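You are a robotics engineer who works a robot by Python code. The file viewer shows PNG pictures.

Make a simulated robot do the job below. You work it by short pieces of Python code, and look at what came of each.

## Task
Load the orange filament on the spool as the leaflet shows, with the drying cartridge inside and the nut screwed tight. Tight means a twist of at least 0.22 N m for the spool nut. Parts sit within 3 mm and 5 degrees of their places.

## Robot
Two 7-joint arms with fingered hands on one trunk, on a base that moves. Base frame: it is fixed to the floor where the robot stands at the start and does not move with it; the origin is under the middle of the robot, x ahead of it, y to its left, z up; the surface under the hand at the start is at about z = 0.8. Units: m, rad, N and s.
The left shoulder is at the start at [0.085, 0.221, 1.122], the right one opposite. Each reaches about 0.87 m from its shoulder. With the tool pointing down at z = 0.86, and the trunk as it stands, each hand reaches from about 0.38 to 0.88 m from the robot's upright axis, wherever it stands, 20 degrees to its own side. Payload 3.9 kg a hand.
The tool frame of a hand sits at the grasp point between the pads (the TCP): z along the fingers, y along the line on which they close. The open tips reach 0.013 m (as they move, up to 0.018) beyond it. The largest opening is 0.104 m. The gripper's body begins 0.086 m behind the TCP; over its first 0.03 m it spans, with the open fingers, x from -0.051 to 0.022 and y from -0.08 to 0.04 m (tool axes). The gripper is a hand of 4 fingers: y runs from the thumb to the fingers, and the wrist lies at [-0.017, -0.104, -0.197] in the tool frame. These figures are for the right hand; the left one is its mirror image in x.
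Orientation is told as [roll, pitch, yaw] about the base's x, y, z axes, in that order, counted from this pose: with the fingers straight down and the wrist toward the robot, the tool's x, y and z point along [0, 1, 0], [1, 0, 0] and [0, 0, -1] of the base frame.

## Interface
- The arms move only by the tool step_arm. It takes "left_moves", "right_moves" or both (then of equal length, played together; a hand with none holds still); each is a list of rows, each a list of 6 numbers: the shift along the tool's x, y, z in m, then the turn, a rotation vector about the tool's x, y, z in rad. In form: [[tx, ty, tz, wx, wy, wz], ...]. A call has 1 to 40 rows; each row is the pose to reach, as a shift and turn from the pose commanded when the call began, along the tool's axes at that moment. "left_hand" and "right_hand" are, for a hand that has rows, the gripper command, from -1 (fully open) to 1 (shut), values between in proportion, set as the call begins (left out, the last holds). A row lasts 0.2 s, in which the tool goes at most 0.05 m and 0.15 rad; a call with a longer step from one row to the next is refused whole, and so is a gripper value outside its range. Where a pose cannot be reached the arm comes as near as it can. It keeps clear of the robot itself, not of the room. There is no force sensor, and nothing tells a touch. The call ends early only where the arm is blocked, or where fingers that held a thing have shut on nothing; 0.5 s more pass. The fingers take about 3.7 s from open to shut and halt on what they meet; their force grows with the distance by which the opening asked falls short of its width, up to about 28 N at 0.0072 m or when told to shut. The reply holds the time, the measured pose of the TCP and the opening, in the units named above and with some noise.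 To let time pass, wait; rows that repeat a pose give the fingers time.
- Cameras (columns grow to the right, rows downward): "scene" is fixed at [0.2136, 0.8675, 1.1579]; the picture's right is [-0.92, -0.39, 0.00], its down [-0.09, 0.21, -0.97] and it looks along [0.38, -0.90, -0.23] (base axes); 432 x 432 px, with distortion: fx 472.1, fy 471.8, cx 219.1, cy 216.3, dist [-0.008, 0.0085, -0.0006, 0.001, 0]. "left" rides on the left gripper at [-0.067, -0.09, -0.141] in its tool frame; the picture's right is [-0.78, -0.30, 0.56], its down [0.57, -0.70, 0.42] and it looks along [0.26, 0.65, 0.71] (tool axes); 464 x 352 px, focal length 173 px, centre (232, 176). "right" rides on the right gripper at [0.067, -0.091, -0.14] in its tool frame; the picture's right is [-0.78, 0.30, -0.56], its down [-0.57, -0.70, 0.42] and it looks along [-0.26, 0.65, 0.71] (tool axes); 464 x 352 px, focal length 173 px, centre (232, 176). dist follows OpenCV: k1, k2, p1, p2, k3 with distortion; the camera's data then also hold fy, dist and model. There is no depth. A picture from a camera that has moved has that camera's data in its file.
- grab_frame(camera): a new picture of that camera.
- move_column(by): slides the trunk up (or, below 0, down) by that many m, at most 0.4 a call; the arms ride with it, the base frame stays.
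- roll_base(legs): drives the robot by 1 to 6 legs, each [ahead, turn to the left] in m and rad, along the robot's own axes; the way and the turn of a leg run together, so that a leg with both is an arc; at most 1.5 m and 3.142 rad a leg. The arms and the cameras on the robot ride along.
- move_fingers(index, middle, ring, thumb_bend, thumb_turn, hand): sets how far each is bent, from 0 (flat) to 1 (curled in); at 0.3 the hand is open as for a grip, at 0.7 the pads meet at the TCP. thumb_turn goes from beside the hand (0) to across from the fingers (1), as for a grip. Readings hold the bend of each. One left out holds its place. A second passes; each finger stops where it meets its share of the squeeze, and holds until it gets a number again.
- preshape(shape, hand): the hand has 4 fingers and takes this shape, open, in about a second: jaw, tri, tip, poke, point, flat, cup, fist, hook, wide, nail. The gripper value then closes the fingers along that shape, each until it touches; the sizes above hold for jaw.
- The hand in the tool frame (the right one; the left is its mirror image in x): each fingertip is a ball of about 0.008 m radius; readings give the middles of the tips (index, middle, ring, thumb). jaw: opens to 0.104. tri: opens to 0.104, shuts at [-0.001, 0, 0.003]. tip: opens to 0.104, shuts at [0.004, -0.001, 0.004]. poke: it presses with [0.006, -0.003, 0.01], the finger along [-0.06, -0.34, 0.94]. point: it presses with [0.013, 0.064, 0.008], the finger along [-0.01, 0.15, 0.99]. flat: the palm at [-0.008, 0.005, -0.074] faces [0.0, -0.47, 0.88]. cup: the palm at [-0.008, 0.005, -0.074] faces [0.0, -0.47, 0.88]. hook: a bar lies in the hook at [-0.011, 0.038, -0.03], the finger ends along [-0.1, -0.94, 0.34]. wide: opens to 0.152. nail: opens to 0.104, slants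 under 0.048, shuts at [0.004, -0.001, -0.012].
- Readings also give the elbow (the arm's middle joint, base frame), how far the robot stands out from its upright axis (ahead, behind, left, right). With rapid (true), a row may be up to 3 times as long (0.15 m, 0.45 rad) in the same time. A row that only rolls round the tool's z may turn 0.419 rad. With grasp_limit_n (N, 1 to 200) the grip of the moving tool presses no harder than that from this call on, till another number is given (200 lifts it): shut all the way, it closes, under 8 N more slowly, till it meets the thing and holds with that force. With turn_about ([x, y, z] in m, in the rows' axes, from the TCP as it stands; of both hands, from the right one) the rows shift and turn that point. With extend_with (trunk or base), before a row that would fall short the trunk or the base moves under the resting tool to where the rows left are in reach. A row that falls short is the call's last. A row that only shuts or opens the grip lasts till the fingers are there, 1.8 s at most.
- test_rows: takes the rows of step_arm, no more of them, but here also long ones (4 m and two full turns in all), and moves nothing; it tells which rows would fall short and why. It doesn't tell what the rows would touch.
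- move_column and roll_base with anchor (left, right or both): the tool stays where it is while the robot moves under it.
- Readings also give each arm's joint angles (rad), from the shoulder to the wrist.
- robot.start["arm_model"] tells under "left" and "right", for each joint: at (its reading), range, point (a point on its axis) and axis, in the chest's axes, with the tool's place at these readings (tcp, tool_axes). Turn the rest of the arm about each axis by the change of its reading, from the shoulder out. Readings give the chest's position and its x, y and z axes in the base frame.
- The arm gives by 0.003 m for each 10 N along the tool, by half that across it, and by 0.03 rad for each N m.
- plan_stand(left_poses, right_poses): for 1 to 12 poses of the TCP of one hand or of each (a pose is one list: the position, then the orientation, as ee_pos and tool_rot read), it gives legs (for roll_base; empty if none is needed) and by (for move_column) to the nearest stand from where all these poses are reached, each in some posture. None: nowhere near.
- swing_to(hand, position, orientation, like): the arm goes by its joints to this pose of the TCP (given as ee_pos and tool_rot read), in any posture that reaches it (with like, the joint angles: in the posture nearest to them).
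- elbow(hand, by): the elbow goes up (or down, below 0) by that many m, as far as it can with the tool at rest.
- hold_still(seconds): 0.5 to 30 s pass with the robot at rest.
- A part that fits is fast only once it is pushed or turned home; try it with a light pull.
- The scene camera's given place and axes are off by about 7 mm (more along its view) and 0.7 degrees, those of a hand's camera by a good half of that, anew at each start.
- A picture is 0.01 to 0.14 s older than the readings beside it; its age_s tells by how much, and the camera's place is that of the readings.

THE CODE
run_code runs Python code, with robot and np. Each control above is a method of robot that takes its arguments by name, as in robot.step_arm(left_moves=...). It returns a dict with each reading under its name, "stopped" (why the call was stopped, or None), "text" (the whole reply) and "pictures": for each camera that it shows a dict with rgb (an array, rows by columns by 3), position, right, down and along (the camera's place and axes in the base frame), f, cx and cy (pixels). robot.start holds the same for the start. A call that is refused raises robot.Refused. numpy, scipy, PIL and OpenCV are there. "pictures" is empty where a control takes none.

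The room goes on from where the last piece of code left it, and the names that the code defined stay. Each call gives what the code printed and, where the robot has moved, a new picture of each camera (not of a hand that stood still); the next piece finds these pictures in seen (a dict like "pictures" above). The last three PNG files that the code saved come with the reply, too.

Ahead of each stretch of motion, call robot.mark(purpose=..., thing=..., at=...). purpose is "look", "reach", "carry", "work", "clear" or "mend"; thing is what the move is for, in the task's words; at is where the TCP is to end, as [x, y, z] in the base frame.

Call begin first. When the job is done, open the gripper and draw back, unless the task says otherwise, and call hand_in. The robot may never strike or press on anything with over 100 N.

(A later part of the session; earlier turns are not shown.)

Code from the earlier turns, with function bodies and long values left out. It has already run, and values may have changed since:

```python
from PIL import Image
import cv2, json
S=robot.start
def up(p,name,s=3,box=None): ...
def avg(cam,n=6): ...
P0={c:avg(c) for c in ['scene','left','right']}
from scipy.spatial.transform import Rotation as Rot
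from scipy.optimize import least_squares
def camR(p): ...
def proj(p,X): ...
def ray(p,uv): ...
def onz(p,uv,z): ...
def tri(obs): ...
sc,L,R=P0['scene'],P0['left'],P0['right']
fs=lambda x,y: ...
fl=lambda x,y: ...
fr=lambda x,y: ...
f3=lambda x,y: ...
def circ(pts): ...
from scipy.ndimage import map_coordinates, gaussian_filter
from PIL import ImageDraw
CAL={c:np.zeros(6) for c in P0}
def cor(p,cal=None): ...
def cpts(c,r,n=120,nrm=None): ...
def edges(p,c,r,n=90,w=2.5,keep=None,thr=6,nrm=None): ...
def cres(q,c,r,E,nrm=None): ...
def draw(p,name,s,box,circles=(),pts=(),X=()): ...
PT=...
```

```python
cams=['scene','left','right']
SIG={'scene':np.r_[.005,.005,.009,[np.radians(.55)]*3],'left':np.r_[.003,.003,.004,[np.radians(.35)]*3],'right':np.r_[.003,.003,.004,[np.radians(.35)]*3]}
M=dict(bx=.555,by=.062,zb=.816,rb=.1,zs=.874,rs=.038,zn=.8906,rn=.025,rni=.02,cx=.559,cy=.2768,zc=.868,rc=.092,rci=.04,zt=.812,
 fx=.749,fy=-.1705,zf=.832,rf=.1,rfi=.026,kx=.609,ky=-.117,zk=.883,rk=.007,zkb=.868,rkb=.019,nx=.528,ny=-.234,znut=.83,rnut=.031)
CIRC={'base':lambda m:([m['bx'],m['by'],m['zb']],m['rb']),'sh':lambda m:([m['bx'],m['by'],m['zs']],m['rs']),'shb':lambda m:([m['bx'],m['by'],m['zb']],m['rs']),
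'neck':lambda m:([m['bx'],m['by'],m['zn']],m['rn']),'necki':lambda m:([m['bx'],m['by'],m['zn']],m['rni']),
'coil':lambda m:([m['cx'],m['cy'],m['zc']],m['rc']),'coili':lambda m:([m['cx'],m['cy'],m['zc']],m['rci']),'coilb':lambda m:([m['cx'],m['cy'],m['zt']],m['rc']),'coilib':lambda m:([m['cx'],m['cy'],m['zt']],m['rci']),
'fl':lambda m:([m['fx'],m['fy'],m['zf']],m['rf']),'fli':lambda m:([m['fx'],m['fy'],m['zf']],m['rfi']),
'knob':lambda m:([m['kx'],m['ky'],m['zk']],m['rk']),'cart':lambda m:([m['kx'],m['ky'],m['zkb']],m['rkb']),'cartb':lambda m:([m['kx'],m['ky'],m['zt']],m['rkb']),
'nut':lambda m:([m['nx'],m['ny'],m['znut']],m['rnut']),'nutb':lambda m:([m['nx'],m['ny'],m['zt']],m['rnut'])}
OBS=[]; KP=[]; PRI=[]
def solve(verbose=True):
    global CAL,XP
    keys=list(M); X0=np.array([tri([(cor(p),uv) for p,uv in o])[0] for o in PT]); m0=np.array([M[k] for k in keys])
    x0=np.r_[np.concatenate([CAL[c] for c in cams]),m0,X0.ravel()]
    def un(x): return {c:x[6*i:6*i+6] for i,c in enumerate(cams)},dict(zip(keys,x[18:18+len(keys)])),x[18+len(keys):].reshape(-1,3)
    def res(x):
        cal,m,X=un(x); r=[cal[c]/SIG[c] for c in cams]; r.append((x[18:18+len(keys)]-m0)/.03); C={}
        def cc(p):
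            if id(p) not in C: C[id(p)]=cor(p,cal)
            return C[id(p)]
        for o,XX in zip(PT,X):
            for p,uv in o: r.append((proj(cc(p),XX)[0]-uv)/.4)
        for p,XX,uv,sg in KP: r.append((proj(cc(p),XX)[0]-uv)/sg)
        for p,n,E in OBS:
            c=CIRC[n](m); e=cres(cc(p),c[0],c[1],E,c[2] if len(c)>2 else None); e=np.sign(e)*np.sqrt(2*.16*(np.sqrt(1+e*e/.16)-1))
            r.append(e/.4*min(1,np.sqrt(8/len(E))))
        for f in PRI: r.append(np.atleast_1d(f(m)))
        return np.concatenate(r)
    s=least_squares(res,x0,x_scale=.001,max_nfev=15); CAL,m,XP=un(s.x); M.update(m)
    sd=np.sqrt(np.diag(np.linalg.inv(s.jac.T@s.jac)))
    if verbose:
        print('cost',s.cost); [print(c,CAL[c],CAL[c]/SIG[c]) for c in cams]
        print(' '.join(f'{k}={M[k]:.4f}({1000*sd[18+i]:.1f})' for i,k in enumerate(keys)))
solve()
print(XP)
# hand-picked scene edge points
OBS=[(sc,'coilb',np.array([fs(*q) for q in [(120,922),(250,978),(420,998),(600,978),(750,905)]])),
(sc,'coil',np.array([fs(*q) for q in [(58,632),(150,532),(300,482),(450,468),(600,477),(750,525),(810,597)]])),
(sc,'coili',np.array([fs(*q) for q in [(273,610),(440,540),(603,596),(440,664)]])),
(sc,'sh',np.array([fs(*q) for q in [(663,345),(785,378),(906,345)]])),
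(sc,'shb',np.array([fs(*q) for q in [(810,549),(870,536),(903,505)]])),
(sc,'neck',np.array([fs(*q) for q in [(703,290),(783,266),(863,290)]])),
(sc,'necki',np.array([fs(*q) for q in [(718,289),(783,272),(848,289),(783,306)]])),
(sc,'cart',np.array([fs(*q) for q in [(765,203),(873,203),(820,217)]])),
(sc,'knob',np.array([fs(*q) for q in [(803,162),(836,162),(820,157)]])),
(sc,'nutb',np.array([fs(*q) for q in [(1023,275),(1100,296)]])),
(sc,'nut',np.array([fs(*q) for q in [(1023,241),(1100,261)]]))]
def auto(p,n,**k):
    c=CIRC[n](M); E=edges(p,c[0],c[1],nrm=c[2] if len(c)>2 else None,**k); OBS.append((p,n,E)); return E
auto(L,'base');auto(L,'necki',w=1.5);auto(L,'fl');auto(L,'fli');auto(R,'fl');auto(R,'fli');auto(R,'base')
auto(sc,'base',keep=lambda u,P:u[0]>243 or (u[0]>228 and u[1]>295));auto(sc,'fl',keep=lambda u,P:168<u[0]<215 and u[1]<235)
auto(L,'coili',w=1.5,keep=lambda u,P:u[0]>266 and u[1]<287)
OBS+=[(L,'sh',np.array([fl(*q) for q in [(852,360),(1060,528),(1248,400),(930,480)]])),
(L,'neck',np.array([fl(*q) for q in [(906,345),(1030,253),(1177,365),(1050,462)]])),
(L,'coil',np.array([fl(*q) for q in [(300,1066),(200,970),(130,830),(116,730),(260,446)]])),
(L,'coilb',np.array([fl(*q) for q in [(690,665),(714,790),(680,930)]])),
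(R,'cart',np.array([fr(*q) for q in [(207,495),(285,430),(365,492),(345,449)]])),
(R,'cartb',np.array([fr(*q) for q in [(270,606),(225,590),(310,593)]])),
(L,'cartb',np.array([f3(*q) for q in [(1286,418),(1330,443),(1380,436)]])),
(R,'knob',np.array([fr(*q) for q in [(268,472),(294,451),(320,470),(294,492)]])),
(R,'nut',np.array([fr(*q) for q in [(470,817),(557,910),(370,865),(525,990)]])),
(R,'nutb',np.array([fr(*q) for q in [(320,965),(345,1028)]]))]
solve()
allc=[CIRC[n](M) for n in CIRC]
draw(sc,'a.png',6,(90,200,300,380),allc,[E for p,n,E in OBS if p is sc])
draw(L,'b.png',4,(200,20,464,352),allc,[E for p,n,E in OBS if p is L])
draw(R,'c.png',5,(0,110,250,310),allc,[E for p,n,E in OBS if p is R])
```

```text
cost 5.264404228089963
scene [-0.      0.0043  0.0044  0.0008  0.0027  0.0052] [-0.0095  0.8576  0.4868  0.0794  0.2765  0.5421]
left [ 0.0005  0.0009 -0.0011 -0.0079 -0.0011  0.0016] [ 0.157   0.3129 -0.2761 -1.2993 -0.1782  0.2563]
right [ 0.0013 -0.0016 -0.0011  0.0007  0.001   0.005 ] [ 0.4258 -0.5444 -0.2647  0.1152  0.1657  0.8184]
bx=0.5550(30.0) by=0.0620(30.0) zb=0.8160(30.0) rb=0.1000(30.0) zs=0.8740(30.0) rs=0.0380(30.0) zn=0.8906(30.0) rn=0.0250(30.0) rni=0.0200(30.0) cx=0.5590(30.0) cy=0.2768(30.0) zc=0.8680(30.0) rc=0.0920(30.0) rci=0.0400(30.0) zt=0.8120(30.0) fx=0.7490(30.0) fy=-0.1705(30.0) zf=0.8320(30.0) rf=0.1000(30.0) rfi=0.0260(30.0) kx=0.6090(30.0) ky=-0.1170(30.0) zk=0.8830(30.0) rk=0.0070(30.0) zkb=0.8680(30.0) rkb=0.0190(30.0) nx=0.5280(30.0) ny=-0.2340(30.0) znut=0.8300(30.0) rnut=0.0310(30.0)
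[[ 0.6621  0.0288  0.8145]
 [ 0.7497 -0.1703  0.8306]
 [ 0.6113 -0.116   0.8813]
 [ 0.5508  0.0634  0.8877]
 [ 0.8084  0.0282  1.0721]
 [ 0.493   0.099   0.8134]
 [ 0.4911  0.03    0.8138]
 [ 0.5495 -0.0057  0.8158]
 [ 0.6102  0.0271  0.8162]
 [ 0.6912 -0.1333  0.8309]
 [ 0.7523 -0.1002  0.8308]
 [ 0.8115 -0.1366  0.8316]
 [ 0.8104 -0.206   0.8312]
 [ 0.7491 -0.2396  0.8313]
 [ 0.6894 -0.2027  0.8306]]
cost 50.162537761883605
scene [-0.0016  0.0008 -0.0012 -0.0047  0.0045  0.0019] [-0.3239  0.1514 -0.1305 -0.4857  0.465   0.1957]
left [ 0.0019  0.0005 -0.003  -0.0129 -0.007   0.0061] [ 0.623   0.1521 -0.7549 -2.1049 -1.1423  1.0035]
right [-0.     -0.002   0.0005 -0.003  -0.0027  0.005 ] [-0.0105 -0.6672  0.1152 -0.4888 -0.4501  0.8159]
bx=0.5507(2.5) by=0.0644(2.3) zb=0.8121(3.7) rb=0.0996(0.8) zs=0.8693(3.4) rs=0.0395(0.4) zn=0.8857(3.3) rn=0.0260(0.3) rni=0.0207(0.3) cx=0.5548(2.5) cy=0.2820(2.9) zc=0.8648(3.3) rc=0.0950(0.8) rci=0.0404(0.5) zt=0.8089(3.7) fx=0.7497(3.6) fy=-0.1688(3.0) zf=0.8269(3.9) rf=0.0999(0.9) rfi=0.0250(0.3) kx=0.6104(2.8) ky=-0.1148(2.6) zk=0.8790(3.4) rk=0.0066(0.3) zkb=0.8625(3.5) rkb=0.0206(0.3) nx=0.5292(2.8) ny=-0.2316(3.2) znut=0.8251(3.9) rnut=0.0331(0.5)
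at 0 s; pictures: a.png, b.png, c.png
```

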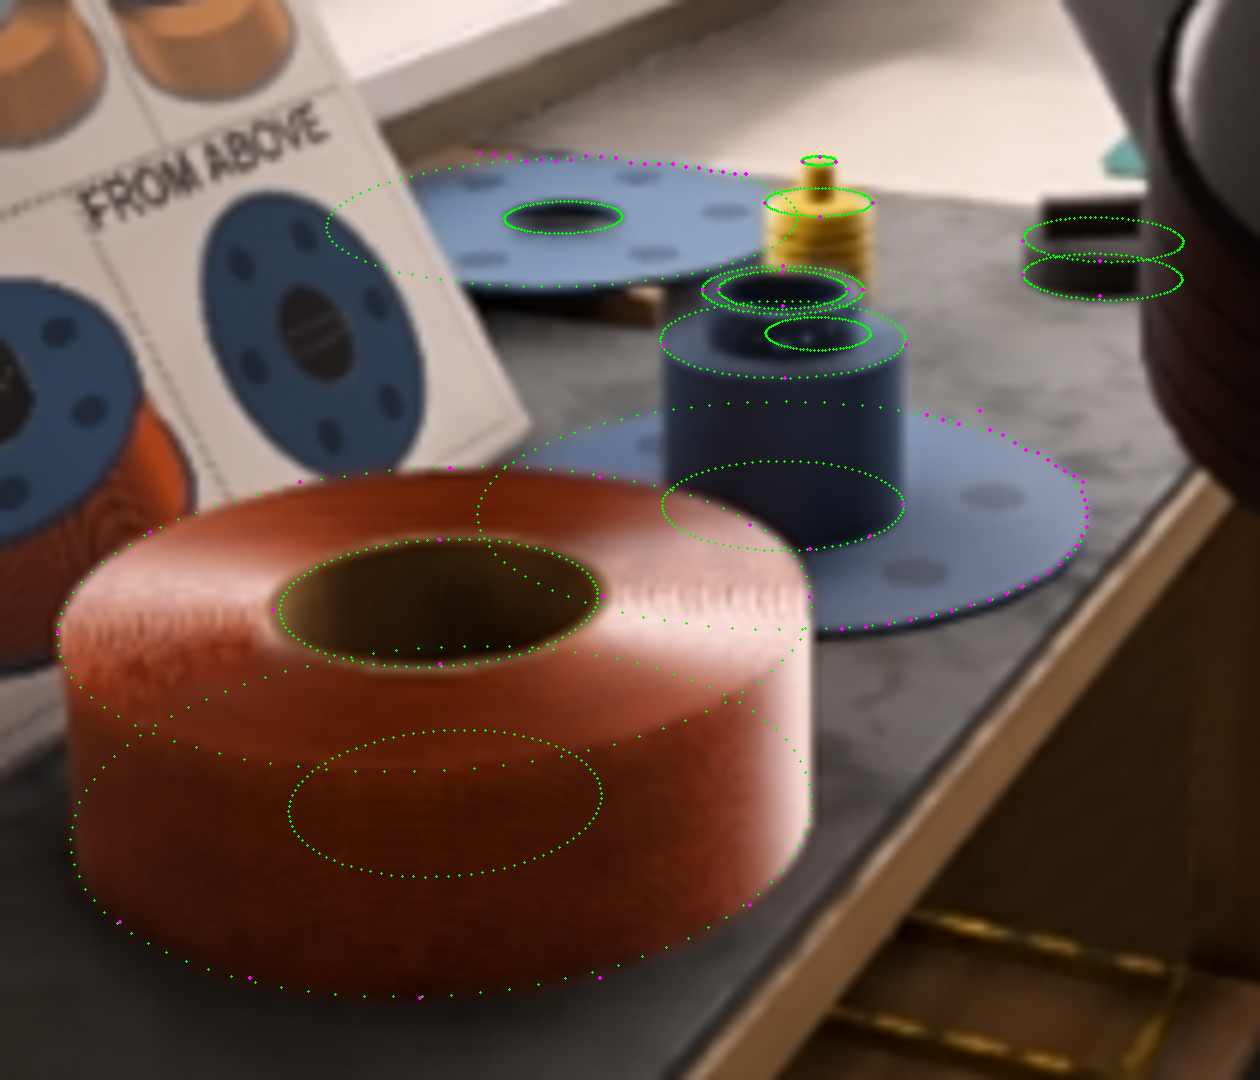

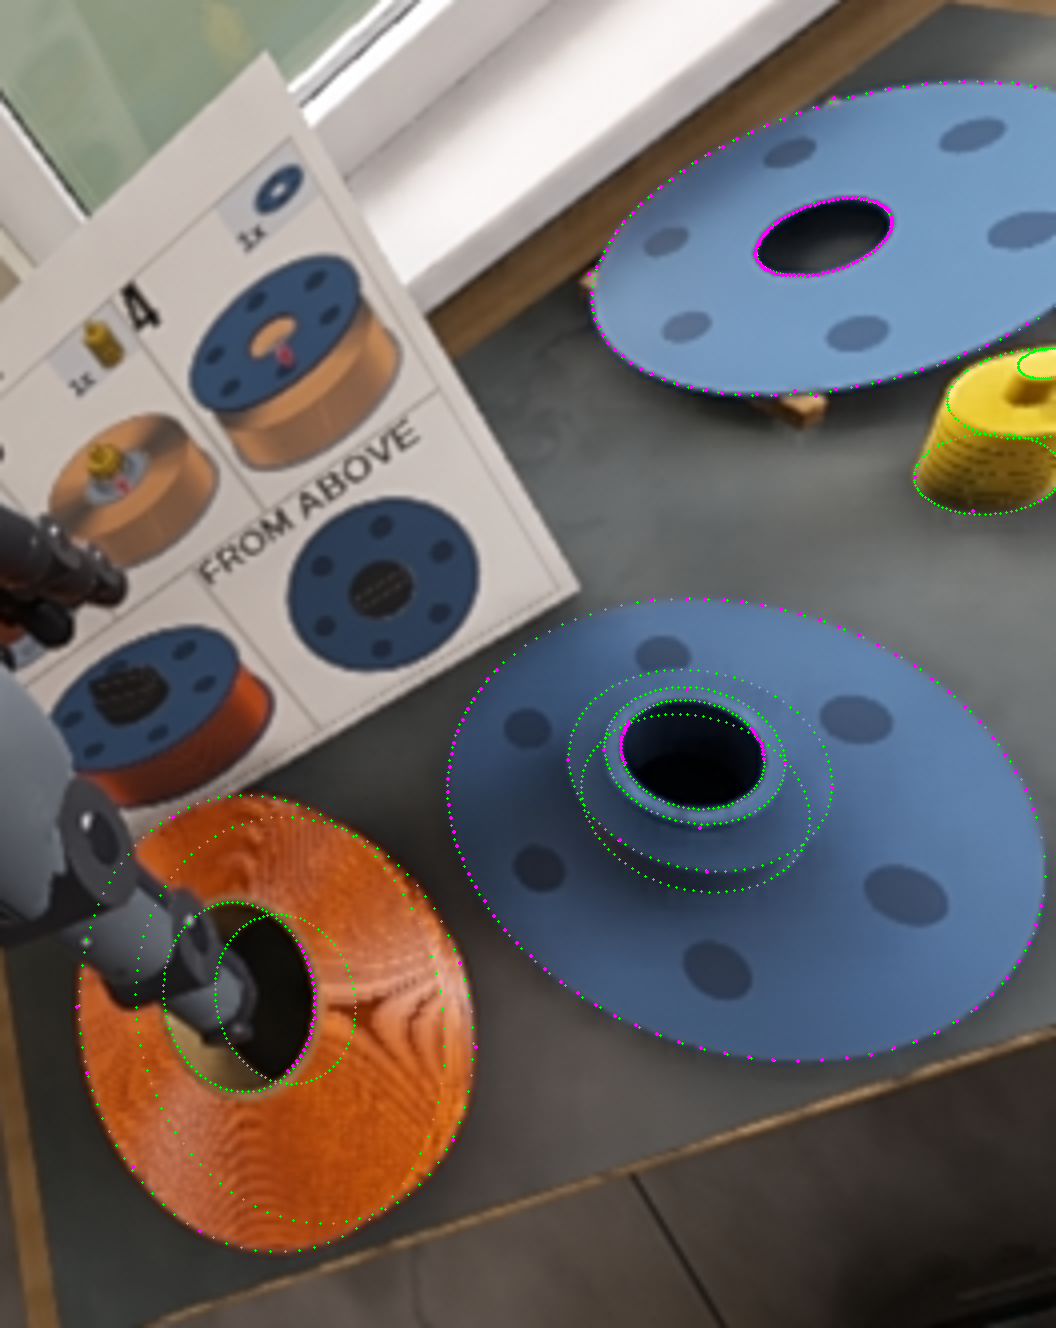

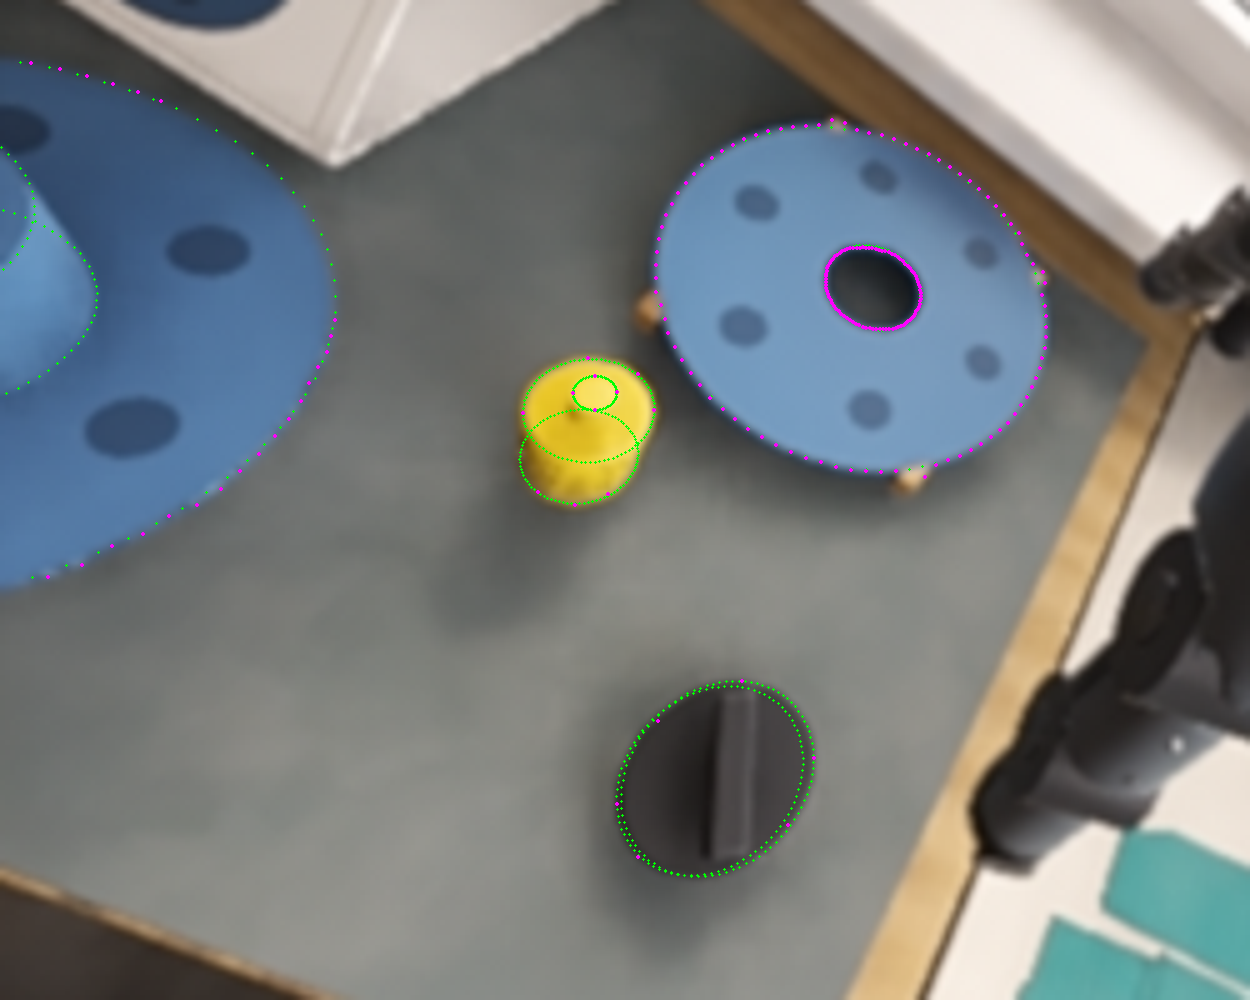

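```python
a=(255*(L['rgb']/255.)**0.4).astype(np.uint8); p=dict(L); p['rgb']=a
draw(p,'a.png',12,(340,180,410,245),[([M['bx'],M['by'],z],0.021) for z in (0.812,)])
up(sc,'b.png',6,(110,0,290,190))
up((255*(sc['rgb']/255.)**0.7).astype(np.uint8),'c.png',9,(0,235,130,375))
```

```text
at 0 s; pictures: a.png, b.png, c.png
```

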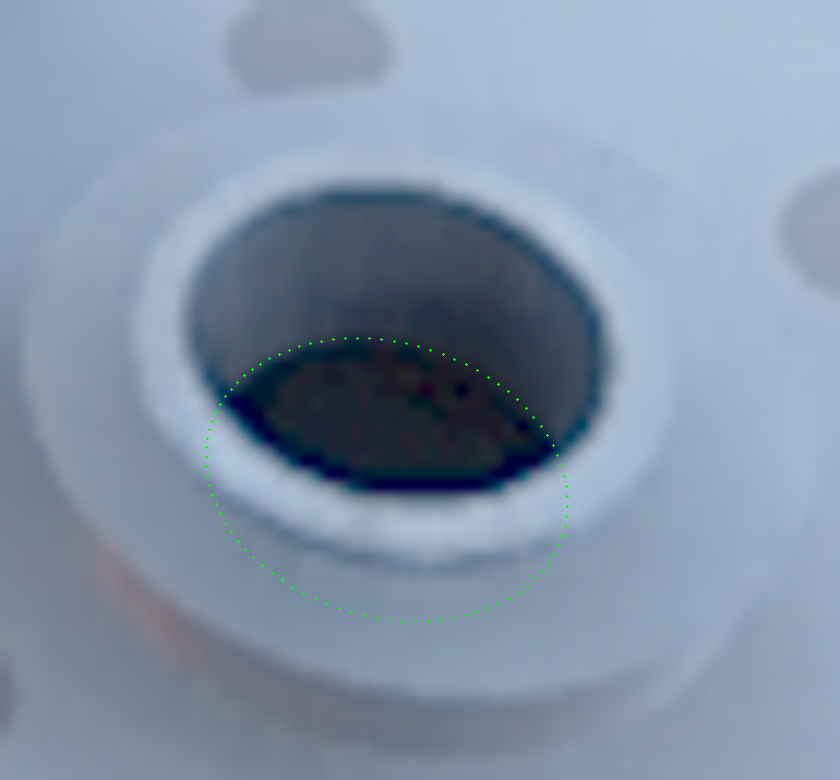

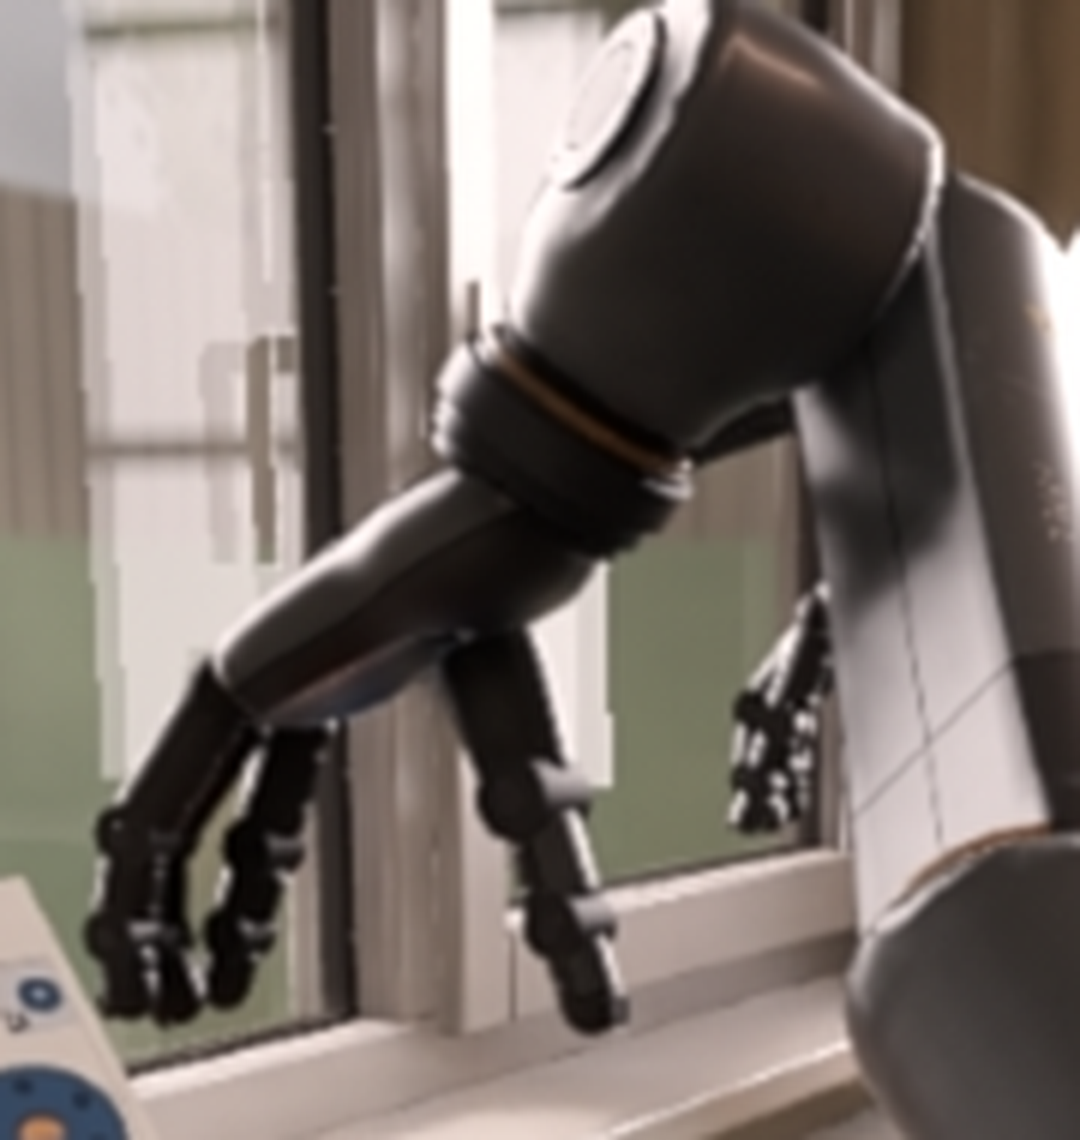

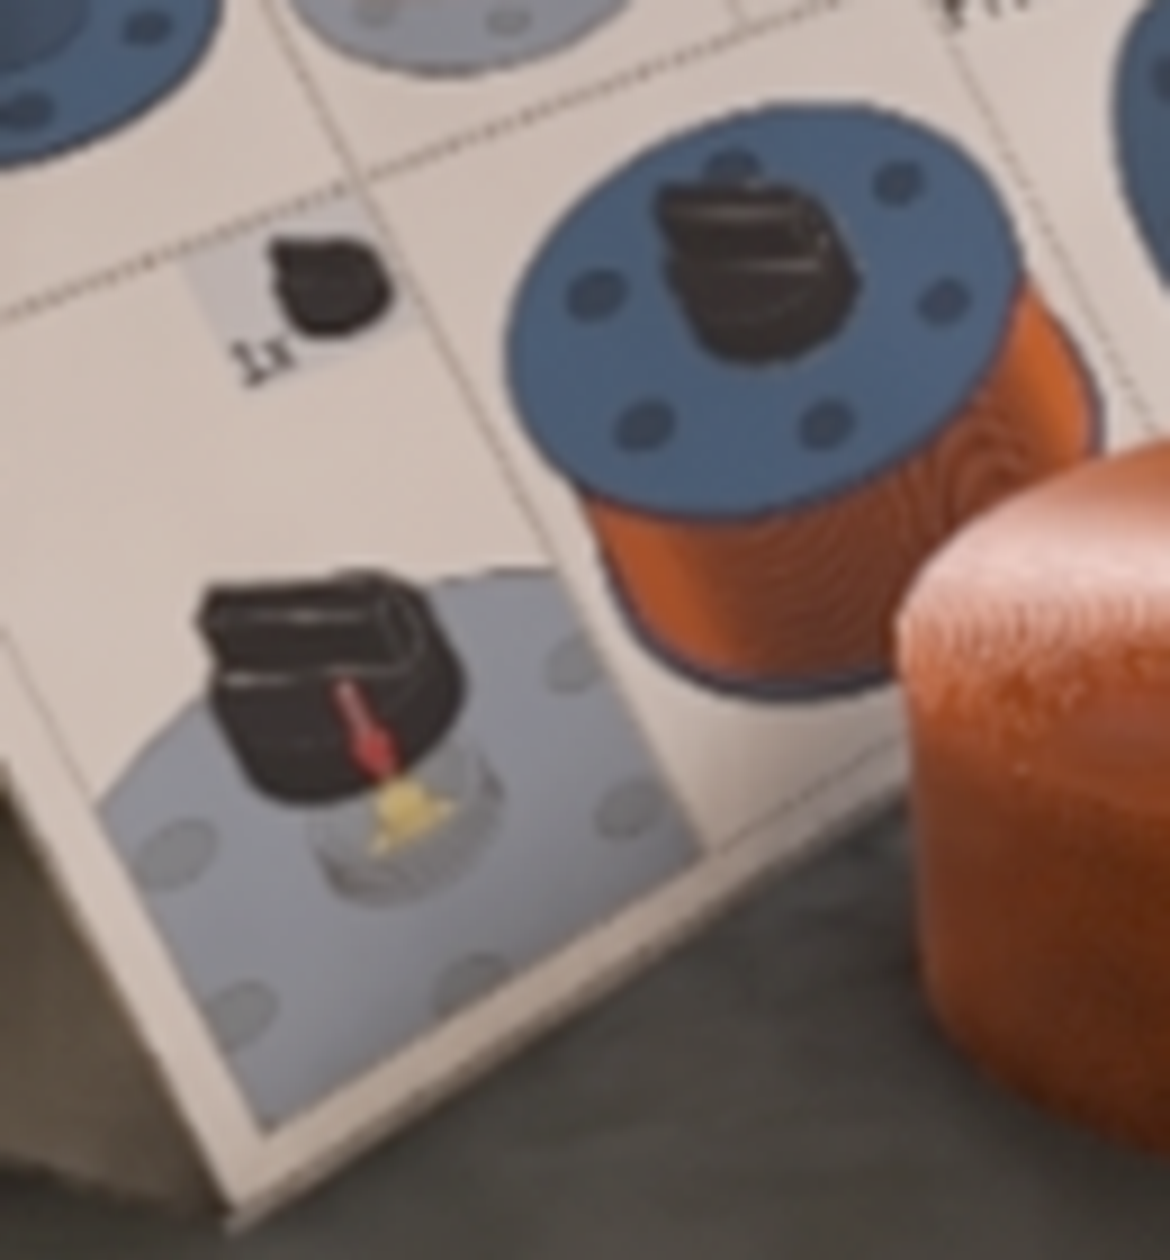

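```python
R0=np.array([[0,1,0],[1,0,0],[0,0,-1.]]).T
def RPY(r,p,y): return Rot.from_euler('xyz',[r,p,y]).as_matrix()@R0
def rpy(Rm): return Rot.from_matrix(Rm@R0.T).as_euler('xyz')
CMD={'left':(np.array([0.5737,0.1961,1.0653]),RPY(0,0,0)),'right':(np.array([0.5743,-0.2457,1.0850]),RPY(0,0,-0.001))}
def rows(h,poses):
    p0,Q=CMD[h]; return [list(map(float,np.r_[Q.T@(p-p0),Rot.from_matrix(Q.T@Rm).as_rotvec()])) for p,Rm in poses]
def ease(n):
    t=np.arange(1,n+1)/n; return t*t*(3-2*t)
def path(h,goal,n,ctrl=(),start=None,s=None):
    p0,Q=start or CMD[h]; p1,Q1=goal; rv=Rot.from_matrix(Q1@Q.T).as_rotvec(); out=[]
    for t in (ease(n) if s is None else s):
        P=[p0]+[np.array(c,float) for c in ctrl]+[np.array(p1,float)]
        while len(P)>1: P=[a*(1-t)+b*t for a,b in zip(P[:-1],P[1:])]
        out.append((P[0],Rot.from_rotvec(rv*t).as_matrix()@Q))
    return out
LOG=[]
def meas(r,h): return np.array(r[h+'_ee_pos']),RPY(*r[h+'_tool_rot'])
def tipsw(r,h):
    p,Q=meas(r,h); return p+np.array(r[h+'_fingertips'])@Q.T
def report(r,hs):
    print('t',r['t'],'stopped',r['stopped'],'chest',r['chest position'])
    for h in hs:
        p,Q=meas(r,h); print(h,'pos',p,'err mm',np.round(1000*(p-CMD[h][0]),1),'rot err',np.round(Rot.from_matrix(Q@CMD[h][1].T).as_rotvec(),4),'w',r[h+'_gripper_width'],'bend',r[h+'_bend'])
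        print('   tips',r[h+'_fingertips'],'q',r[h+'_joint angles'],'elbow',r[h+'_elbow'])
def go(left=None,right=None,quiet=False,**kw):
    global last
    a={}; d={'left':left,'right':right}; hs=[h for h in d if d[h]]
    for h in hs: a[h+'_moves']=rows(h,d[h])
    r=robot.step_arm(**a,**kw); last=r
    for h in hs: CMD[h]=d[h][-1]
    LOG.append((dict(CMD),{k:v for k,v in r.items() if k!='pictures'}))
    if not quiet: report(r,hs)
    if r['stopped']: print('STOPPED',r['text'])
    return r
def test(left=None,right=None):
    a={}
    if left: a['left_moves']=rows('left',left)
    if right: a['right_moves']=rows('right',right)
    r=robot.test_rows(**a); print(r['text']); return r
def cradle(h,C,Rad,gap,rho=np.radians(18),idx=(0.0117,0.0592,0.003),th=(0,-0.06,0.001),psi=0,pitch=0):
    # pose at which index and thumb tips stand 'gap' (sideways) off a disc of radius Rad centred at C
    sg=1 if h=='right' else -1; i=np.array(idx)*[sg,1,1]; t=np.array(th)*[sg,1,1]
    Q=RPY(sg*rho,pitch,0); d=Q@(i-t); Q=Rot.from_euler('z',-np.arctan2(d[1],d[0])).as_matrix()@Q; d=Q@(i-t)
    off=np.sqrt((Rad+0.008)**2-(d[0]/2)**2)+gap
    p=np.array([0,-sg*off,0])-Q@(i+t)/2; Z=Rot.from_euler('z',psi).as_matrix()
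    return np.array(C)+Z@p,Z@Q
Cc=np.array([M['cx'],M['cy'],0.]); Cb=np.array([M['bx'],M['by'],0.]); Z=np.array([0,0,1.])
seq=[(Cc+Z*.91,.015),(Cc+Z*.843,0),(Cc+Z*.935,0),(Cb+Z*.935,0),(Cb+Z*.846,0)]
T={h:[cradle(h,c,.095,g) for c,g in seq] for h in ['left','right']}
for h in T: print(T[h][0][0],rpy(T[h][0][1]))
test(T['left'],T['right'])
Cf=np.array([M['fx'],M['fy'],0.])
T2={h:T[h]+[cradle(h,c,.1,0) for c in [Cb+Z*.93,Cf+Z*.9,Cf+Z*.826]] for h in T}
test(T2['left'],T2['right']);
```

```text
[0.5546 0.387  0.9101] [-0.3142  0.      0.0982]
[0.5546 0.177  0.9101] [ 0.3142  0.     -0.0982]
every row is in reach
left fingertips at the last pose, as now bent (base frame): [[0.61, 0.148, 0.847], [0.609, 0.169, 0.839], [0.607, 0.193, 0.835], [0.491, 0.148, 0.845]]
right fingertips at the last pose, as now bent (base frame): [[0.611, -0.019, 0.847], [0.609, -0.041, 0.839], [0.606, -0.065, 0.835], [0.491, -0.02, 0.845]]
every row is in reach
left fingertips at the last pose, as now bent (base frame): [[0.809, -0.079, 0.827], [0.808, -0.058, 0.819], [0.806, -0.034, 0.815], [0.69, -0.079, 0.825]]
right fingertips at the last pose, as now bent (base frame): [[0.81, -0.259, 0.827], [0.809, -0.28, 0.819], [0.805, -0.304, 0.815], [0.69, -0.259, 0.825]]
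at 0 s; pictures: scene
```

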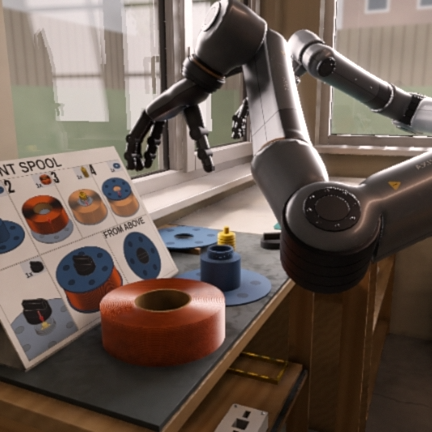

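```python
gl=cradle('left',Cc+Z*.905,.095,.015); gr=cradle('right',Cc+Z*.905,.095,.015)
pl=path('left',gl,20,ctrl=[[.56,.38,1.02]]); pr=path('right',gr,20,ctrl=[[.555,.12,1.04]])
print(max(np.linalg.norm(np.diff([p for p,_ in pr],axis=0),axis=1)))
t=test(pl,pr)
if t['text'].startswith('every row'):
    robot.mark(purpose='reach',thing='orange filament',at=[float(x) for x in cradle('right',Cc+Z*.843,.095,0)[0]])
    r=go(pl,pr); print(r['text'])
    def snap(cs=('scene','left','right'),n=4):
        o={}
        for c in cs: o[c]=avg(c,n); o[c]['cam']=c
        return o
    P1=snap()
    for c in ['left','right']:
        for PP,rr in [(P0,S),(P1,r)]:
            p,Q=meas(rr,c); print(c,Q.T@(PP[c]['position']-p),(Q.T@camR(PP[c])).T.ravel())
```

```text
0.03907208192435444
every row is in reach
left fingertips at the last pose, as now bent (base frame): [[0.614, 0.38, 0.906], [0.613, 0.402, 0.898], [0.611, 0.426, 0.894], [0.495, 0.381, 0.904]]
right fingertips at the last pose, as now bent (base frame): [[0.615, 0.183, 0.906], [0.614, 0.162, 0.898], [0.61, 0.138, 0.894], [0.495, 0.183, 0.904]]
t 4.3 stopped None chest [0.0007, 0.0003, 1.1148]
left pos [0.5529 0.3867 0.9036] err mm [-1.7 -0.3 -1.5] rot err [-0.0007 -0.0011 -0.0042] w 0.1039 bend [0.3, 0.3, 0.3, 0.3, 0.98]
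   tips [[-0.0115, 0.0594, 0.0032], [0.0108, 0.06, 0.0036], [0.0349, 0.0593, -0.0002], [0.0002, -0.0599, 0.0016]] q [0.065, 0.953, 0.176, 2.0, 1.061, -1.3, 0.494] elbow [0.1153, 0.4603, 0.9541]
right pos [0.5543 0.1764 0.9052] err mm [-0.3 -0.6  0.1] rot err [ 0.0012  0.0039 -0.0038] w 0.1038 bend [0.3, 0.3, 0.3, 0.3, 0.98]
   tips [[0.0115, 0.059, 0.0023], [-0.0114, 0.0597, 0.004], [-0.0354, 0.0595, -0.0002], [-0.0006, -0.0602, 0.0005]] q [1.216, 0.328, -1.218, 1.714, 0.574, -1.433, 1.794] elbow [0.3663, -0.2259, 1.0334]
t: 4.3
left_ee_pos: [0.5529, 0.3867, 0.9036]
left_tool_rot: [-0.315, -0.001, 0.094]
left_gripper_width: 0.1039
left_shape: jaw
left_bend: [0.3, 0.3, 0.3, 0.3, 0.98]
left_fingertips: [[-0.0115, 0.0594, 0.0032], [0.0108, 0.06, 0.0036], [0.0349, 0.0593, -0.0002], [0.0002, -0.0599, 0.0016]]
left_joint angles: [0.065, 0.953, 0.176, 2.0, 1.061, -1.3, 0.494]
left_elbow: [0.1153, 0.4603, 0.9541]
right_ee_pos: [0.5543, 0.1764, 0.9052]
right_tool_rot: [0.315, 0.004, -0.102]
right_gripper_width: 0.1038
right_shape: jaw
right_bend: [0.3, 0.3, 0.3, 0.3, 0.98]
right_fingertips: [[0.0115, 0.059, 0.0023], [-0.0114, 0.0597, 0.004], [-0.0354, 0.0595, -0.0002], [-0.0006, -0.0602, 0.0005]]
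right_joint angles: [1.216, 0.328, -1.218, 1.714, 0.574, -1.433, 1.794]
right_elbow: [0.3663, -0.2259, 1.0334]
left joints allow a turn about the tool's z of: [3.142, -2.618]
right joints allow a turn about the tool's z of: [1.571, -1.222]
trunk travel left (down, up): [-0.568, 0.372]
robot x, y, heading: [-0.0003, 0.0002, -0.002]
stands out: [0.631, 0.235, 0.537, 0.302]
chest position: [0.0007, 0.0003, 1.1148]
chest axes: [[1.0, 0.0, -0.0001], [0.0, 1.0, -0.0003], [0.0001, 0.0003, 1.0]]
left [-0.0674 -0.0891 -0.1419] [-0.7775 -0.2934  0.5562  0.57   -0.7023  0.4264  0.2656  0.6486  0.7133]
left [-0.067  -0.0895 -0.142 ] [-0.7748 -0.2957  0.5588  0.5735 -0.7006  0.4244  0.266   0.6494  0.7124]
right [ 0.066  -0.0914 -0.1406] [-0.7756  0.297  -0.5569 -0.5734 -0.7003  0.4251 -0.2637  0.6491  0.7135]
right [ 0.0671 -0.0892 -0.1418] [-0.7762  0.2975 -0.5559 -0.5723 -0.7025  0.4231 -0.2647  0.6465  0.7155]
at 4 s; pictures: scene, right, left
```

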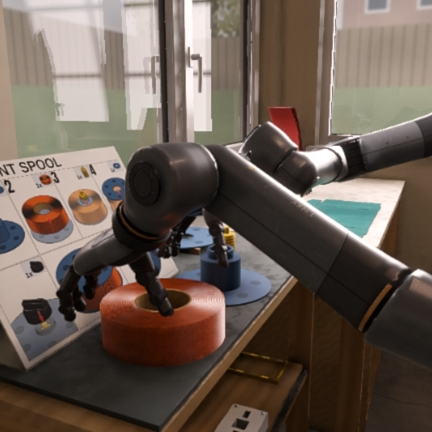

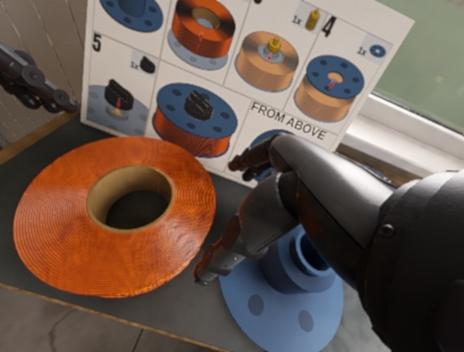

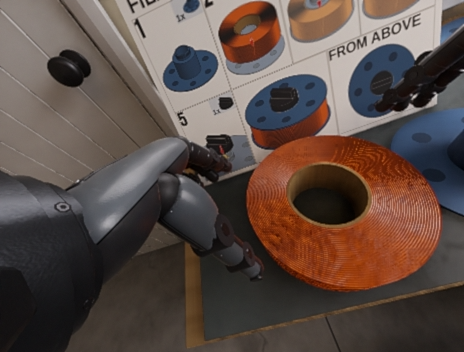

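```python
C0={'left':(np.array([0.5737,0.1961,1.0653]),RPY(0,0,0)),'right':(np.array([0.5743,-0.2457,1.0850]),RPY(0,0,-0.001))}
for c in ['left','right']:
    for PP,cc in [(P0,C0),(P1,CMD)]:
        p,Q=cc[c]; print(c,Q.T@(PP[c]['position']-p),(Q.T@camR(PP[c])).T.ravel())
allc=[CIRC[n](M) for n in CIRC]
draw(P1['left'],'a.png',4,(120,0,464,320),allc,X=list(tipsw(r,'right'))+list(tipsw(r,'left')))
draw(P1['right'],'b.png',4,(0,0,380,352),allc,X=list(tipsw(r,'right'))+list(tipsw(r,'left')))
draw(P1['scene'],'c.png',5,(30,200,300,380),allc,X=list(tipsw(r,'right'))+list(tipsw(r,'left')))
```

```text
left [-0.0677 -0.0894 -0.1413] [-0.7764 -0.296   0.5564  0.5719 -0.7021  0.4244  0.265   0.6477  0.7143]
left [-0.0661 -0.0915 -0.1407] [-0.774  -0.2992  0.5581  0.5762 -0.6983  0.4247  0.2626  0.6502  0.7129]
right [ 0.0664 -0.0915 -0.14  ] [-0.7762  0.2955 -0.5569 -0.572  -0.7015  0.4251 -0.265   0.6485  0.7135]
right [ 0.0669 -0.0888 -0.1424] [-0.7781  0.2952 -0.5545 -0.5685 -0.7064  0.4217 -0.2672  0.6433  0.7174]
at 4 s; pictures: a.png, b.png, c.png
```

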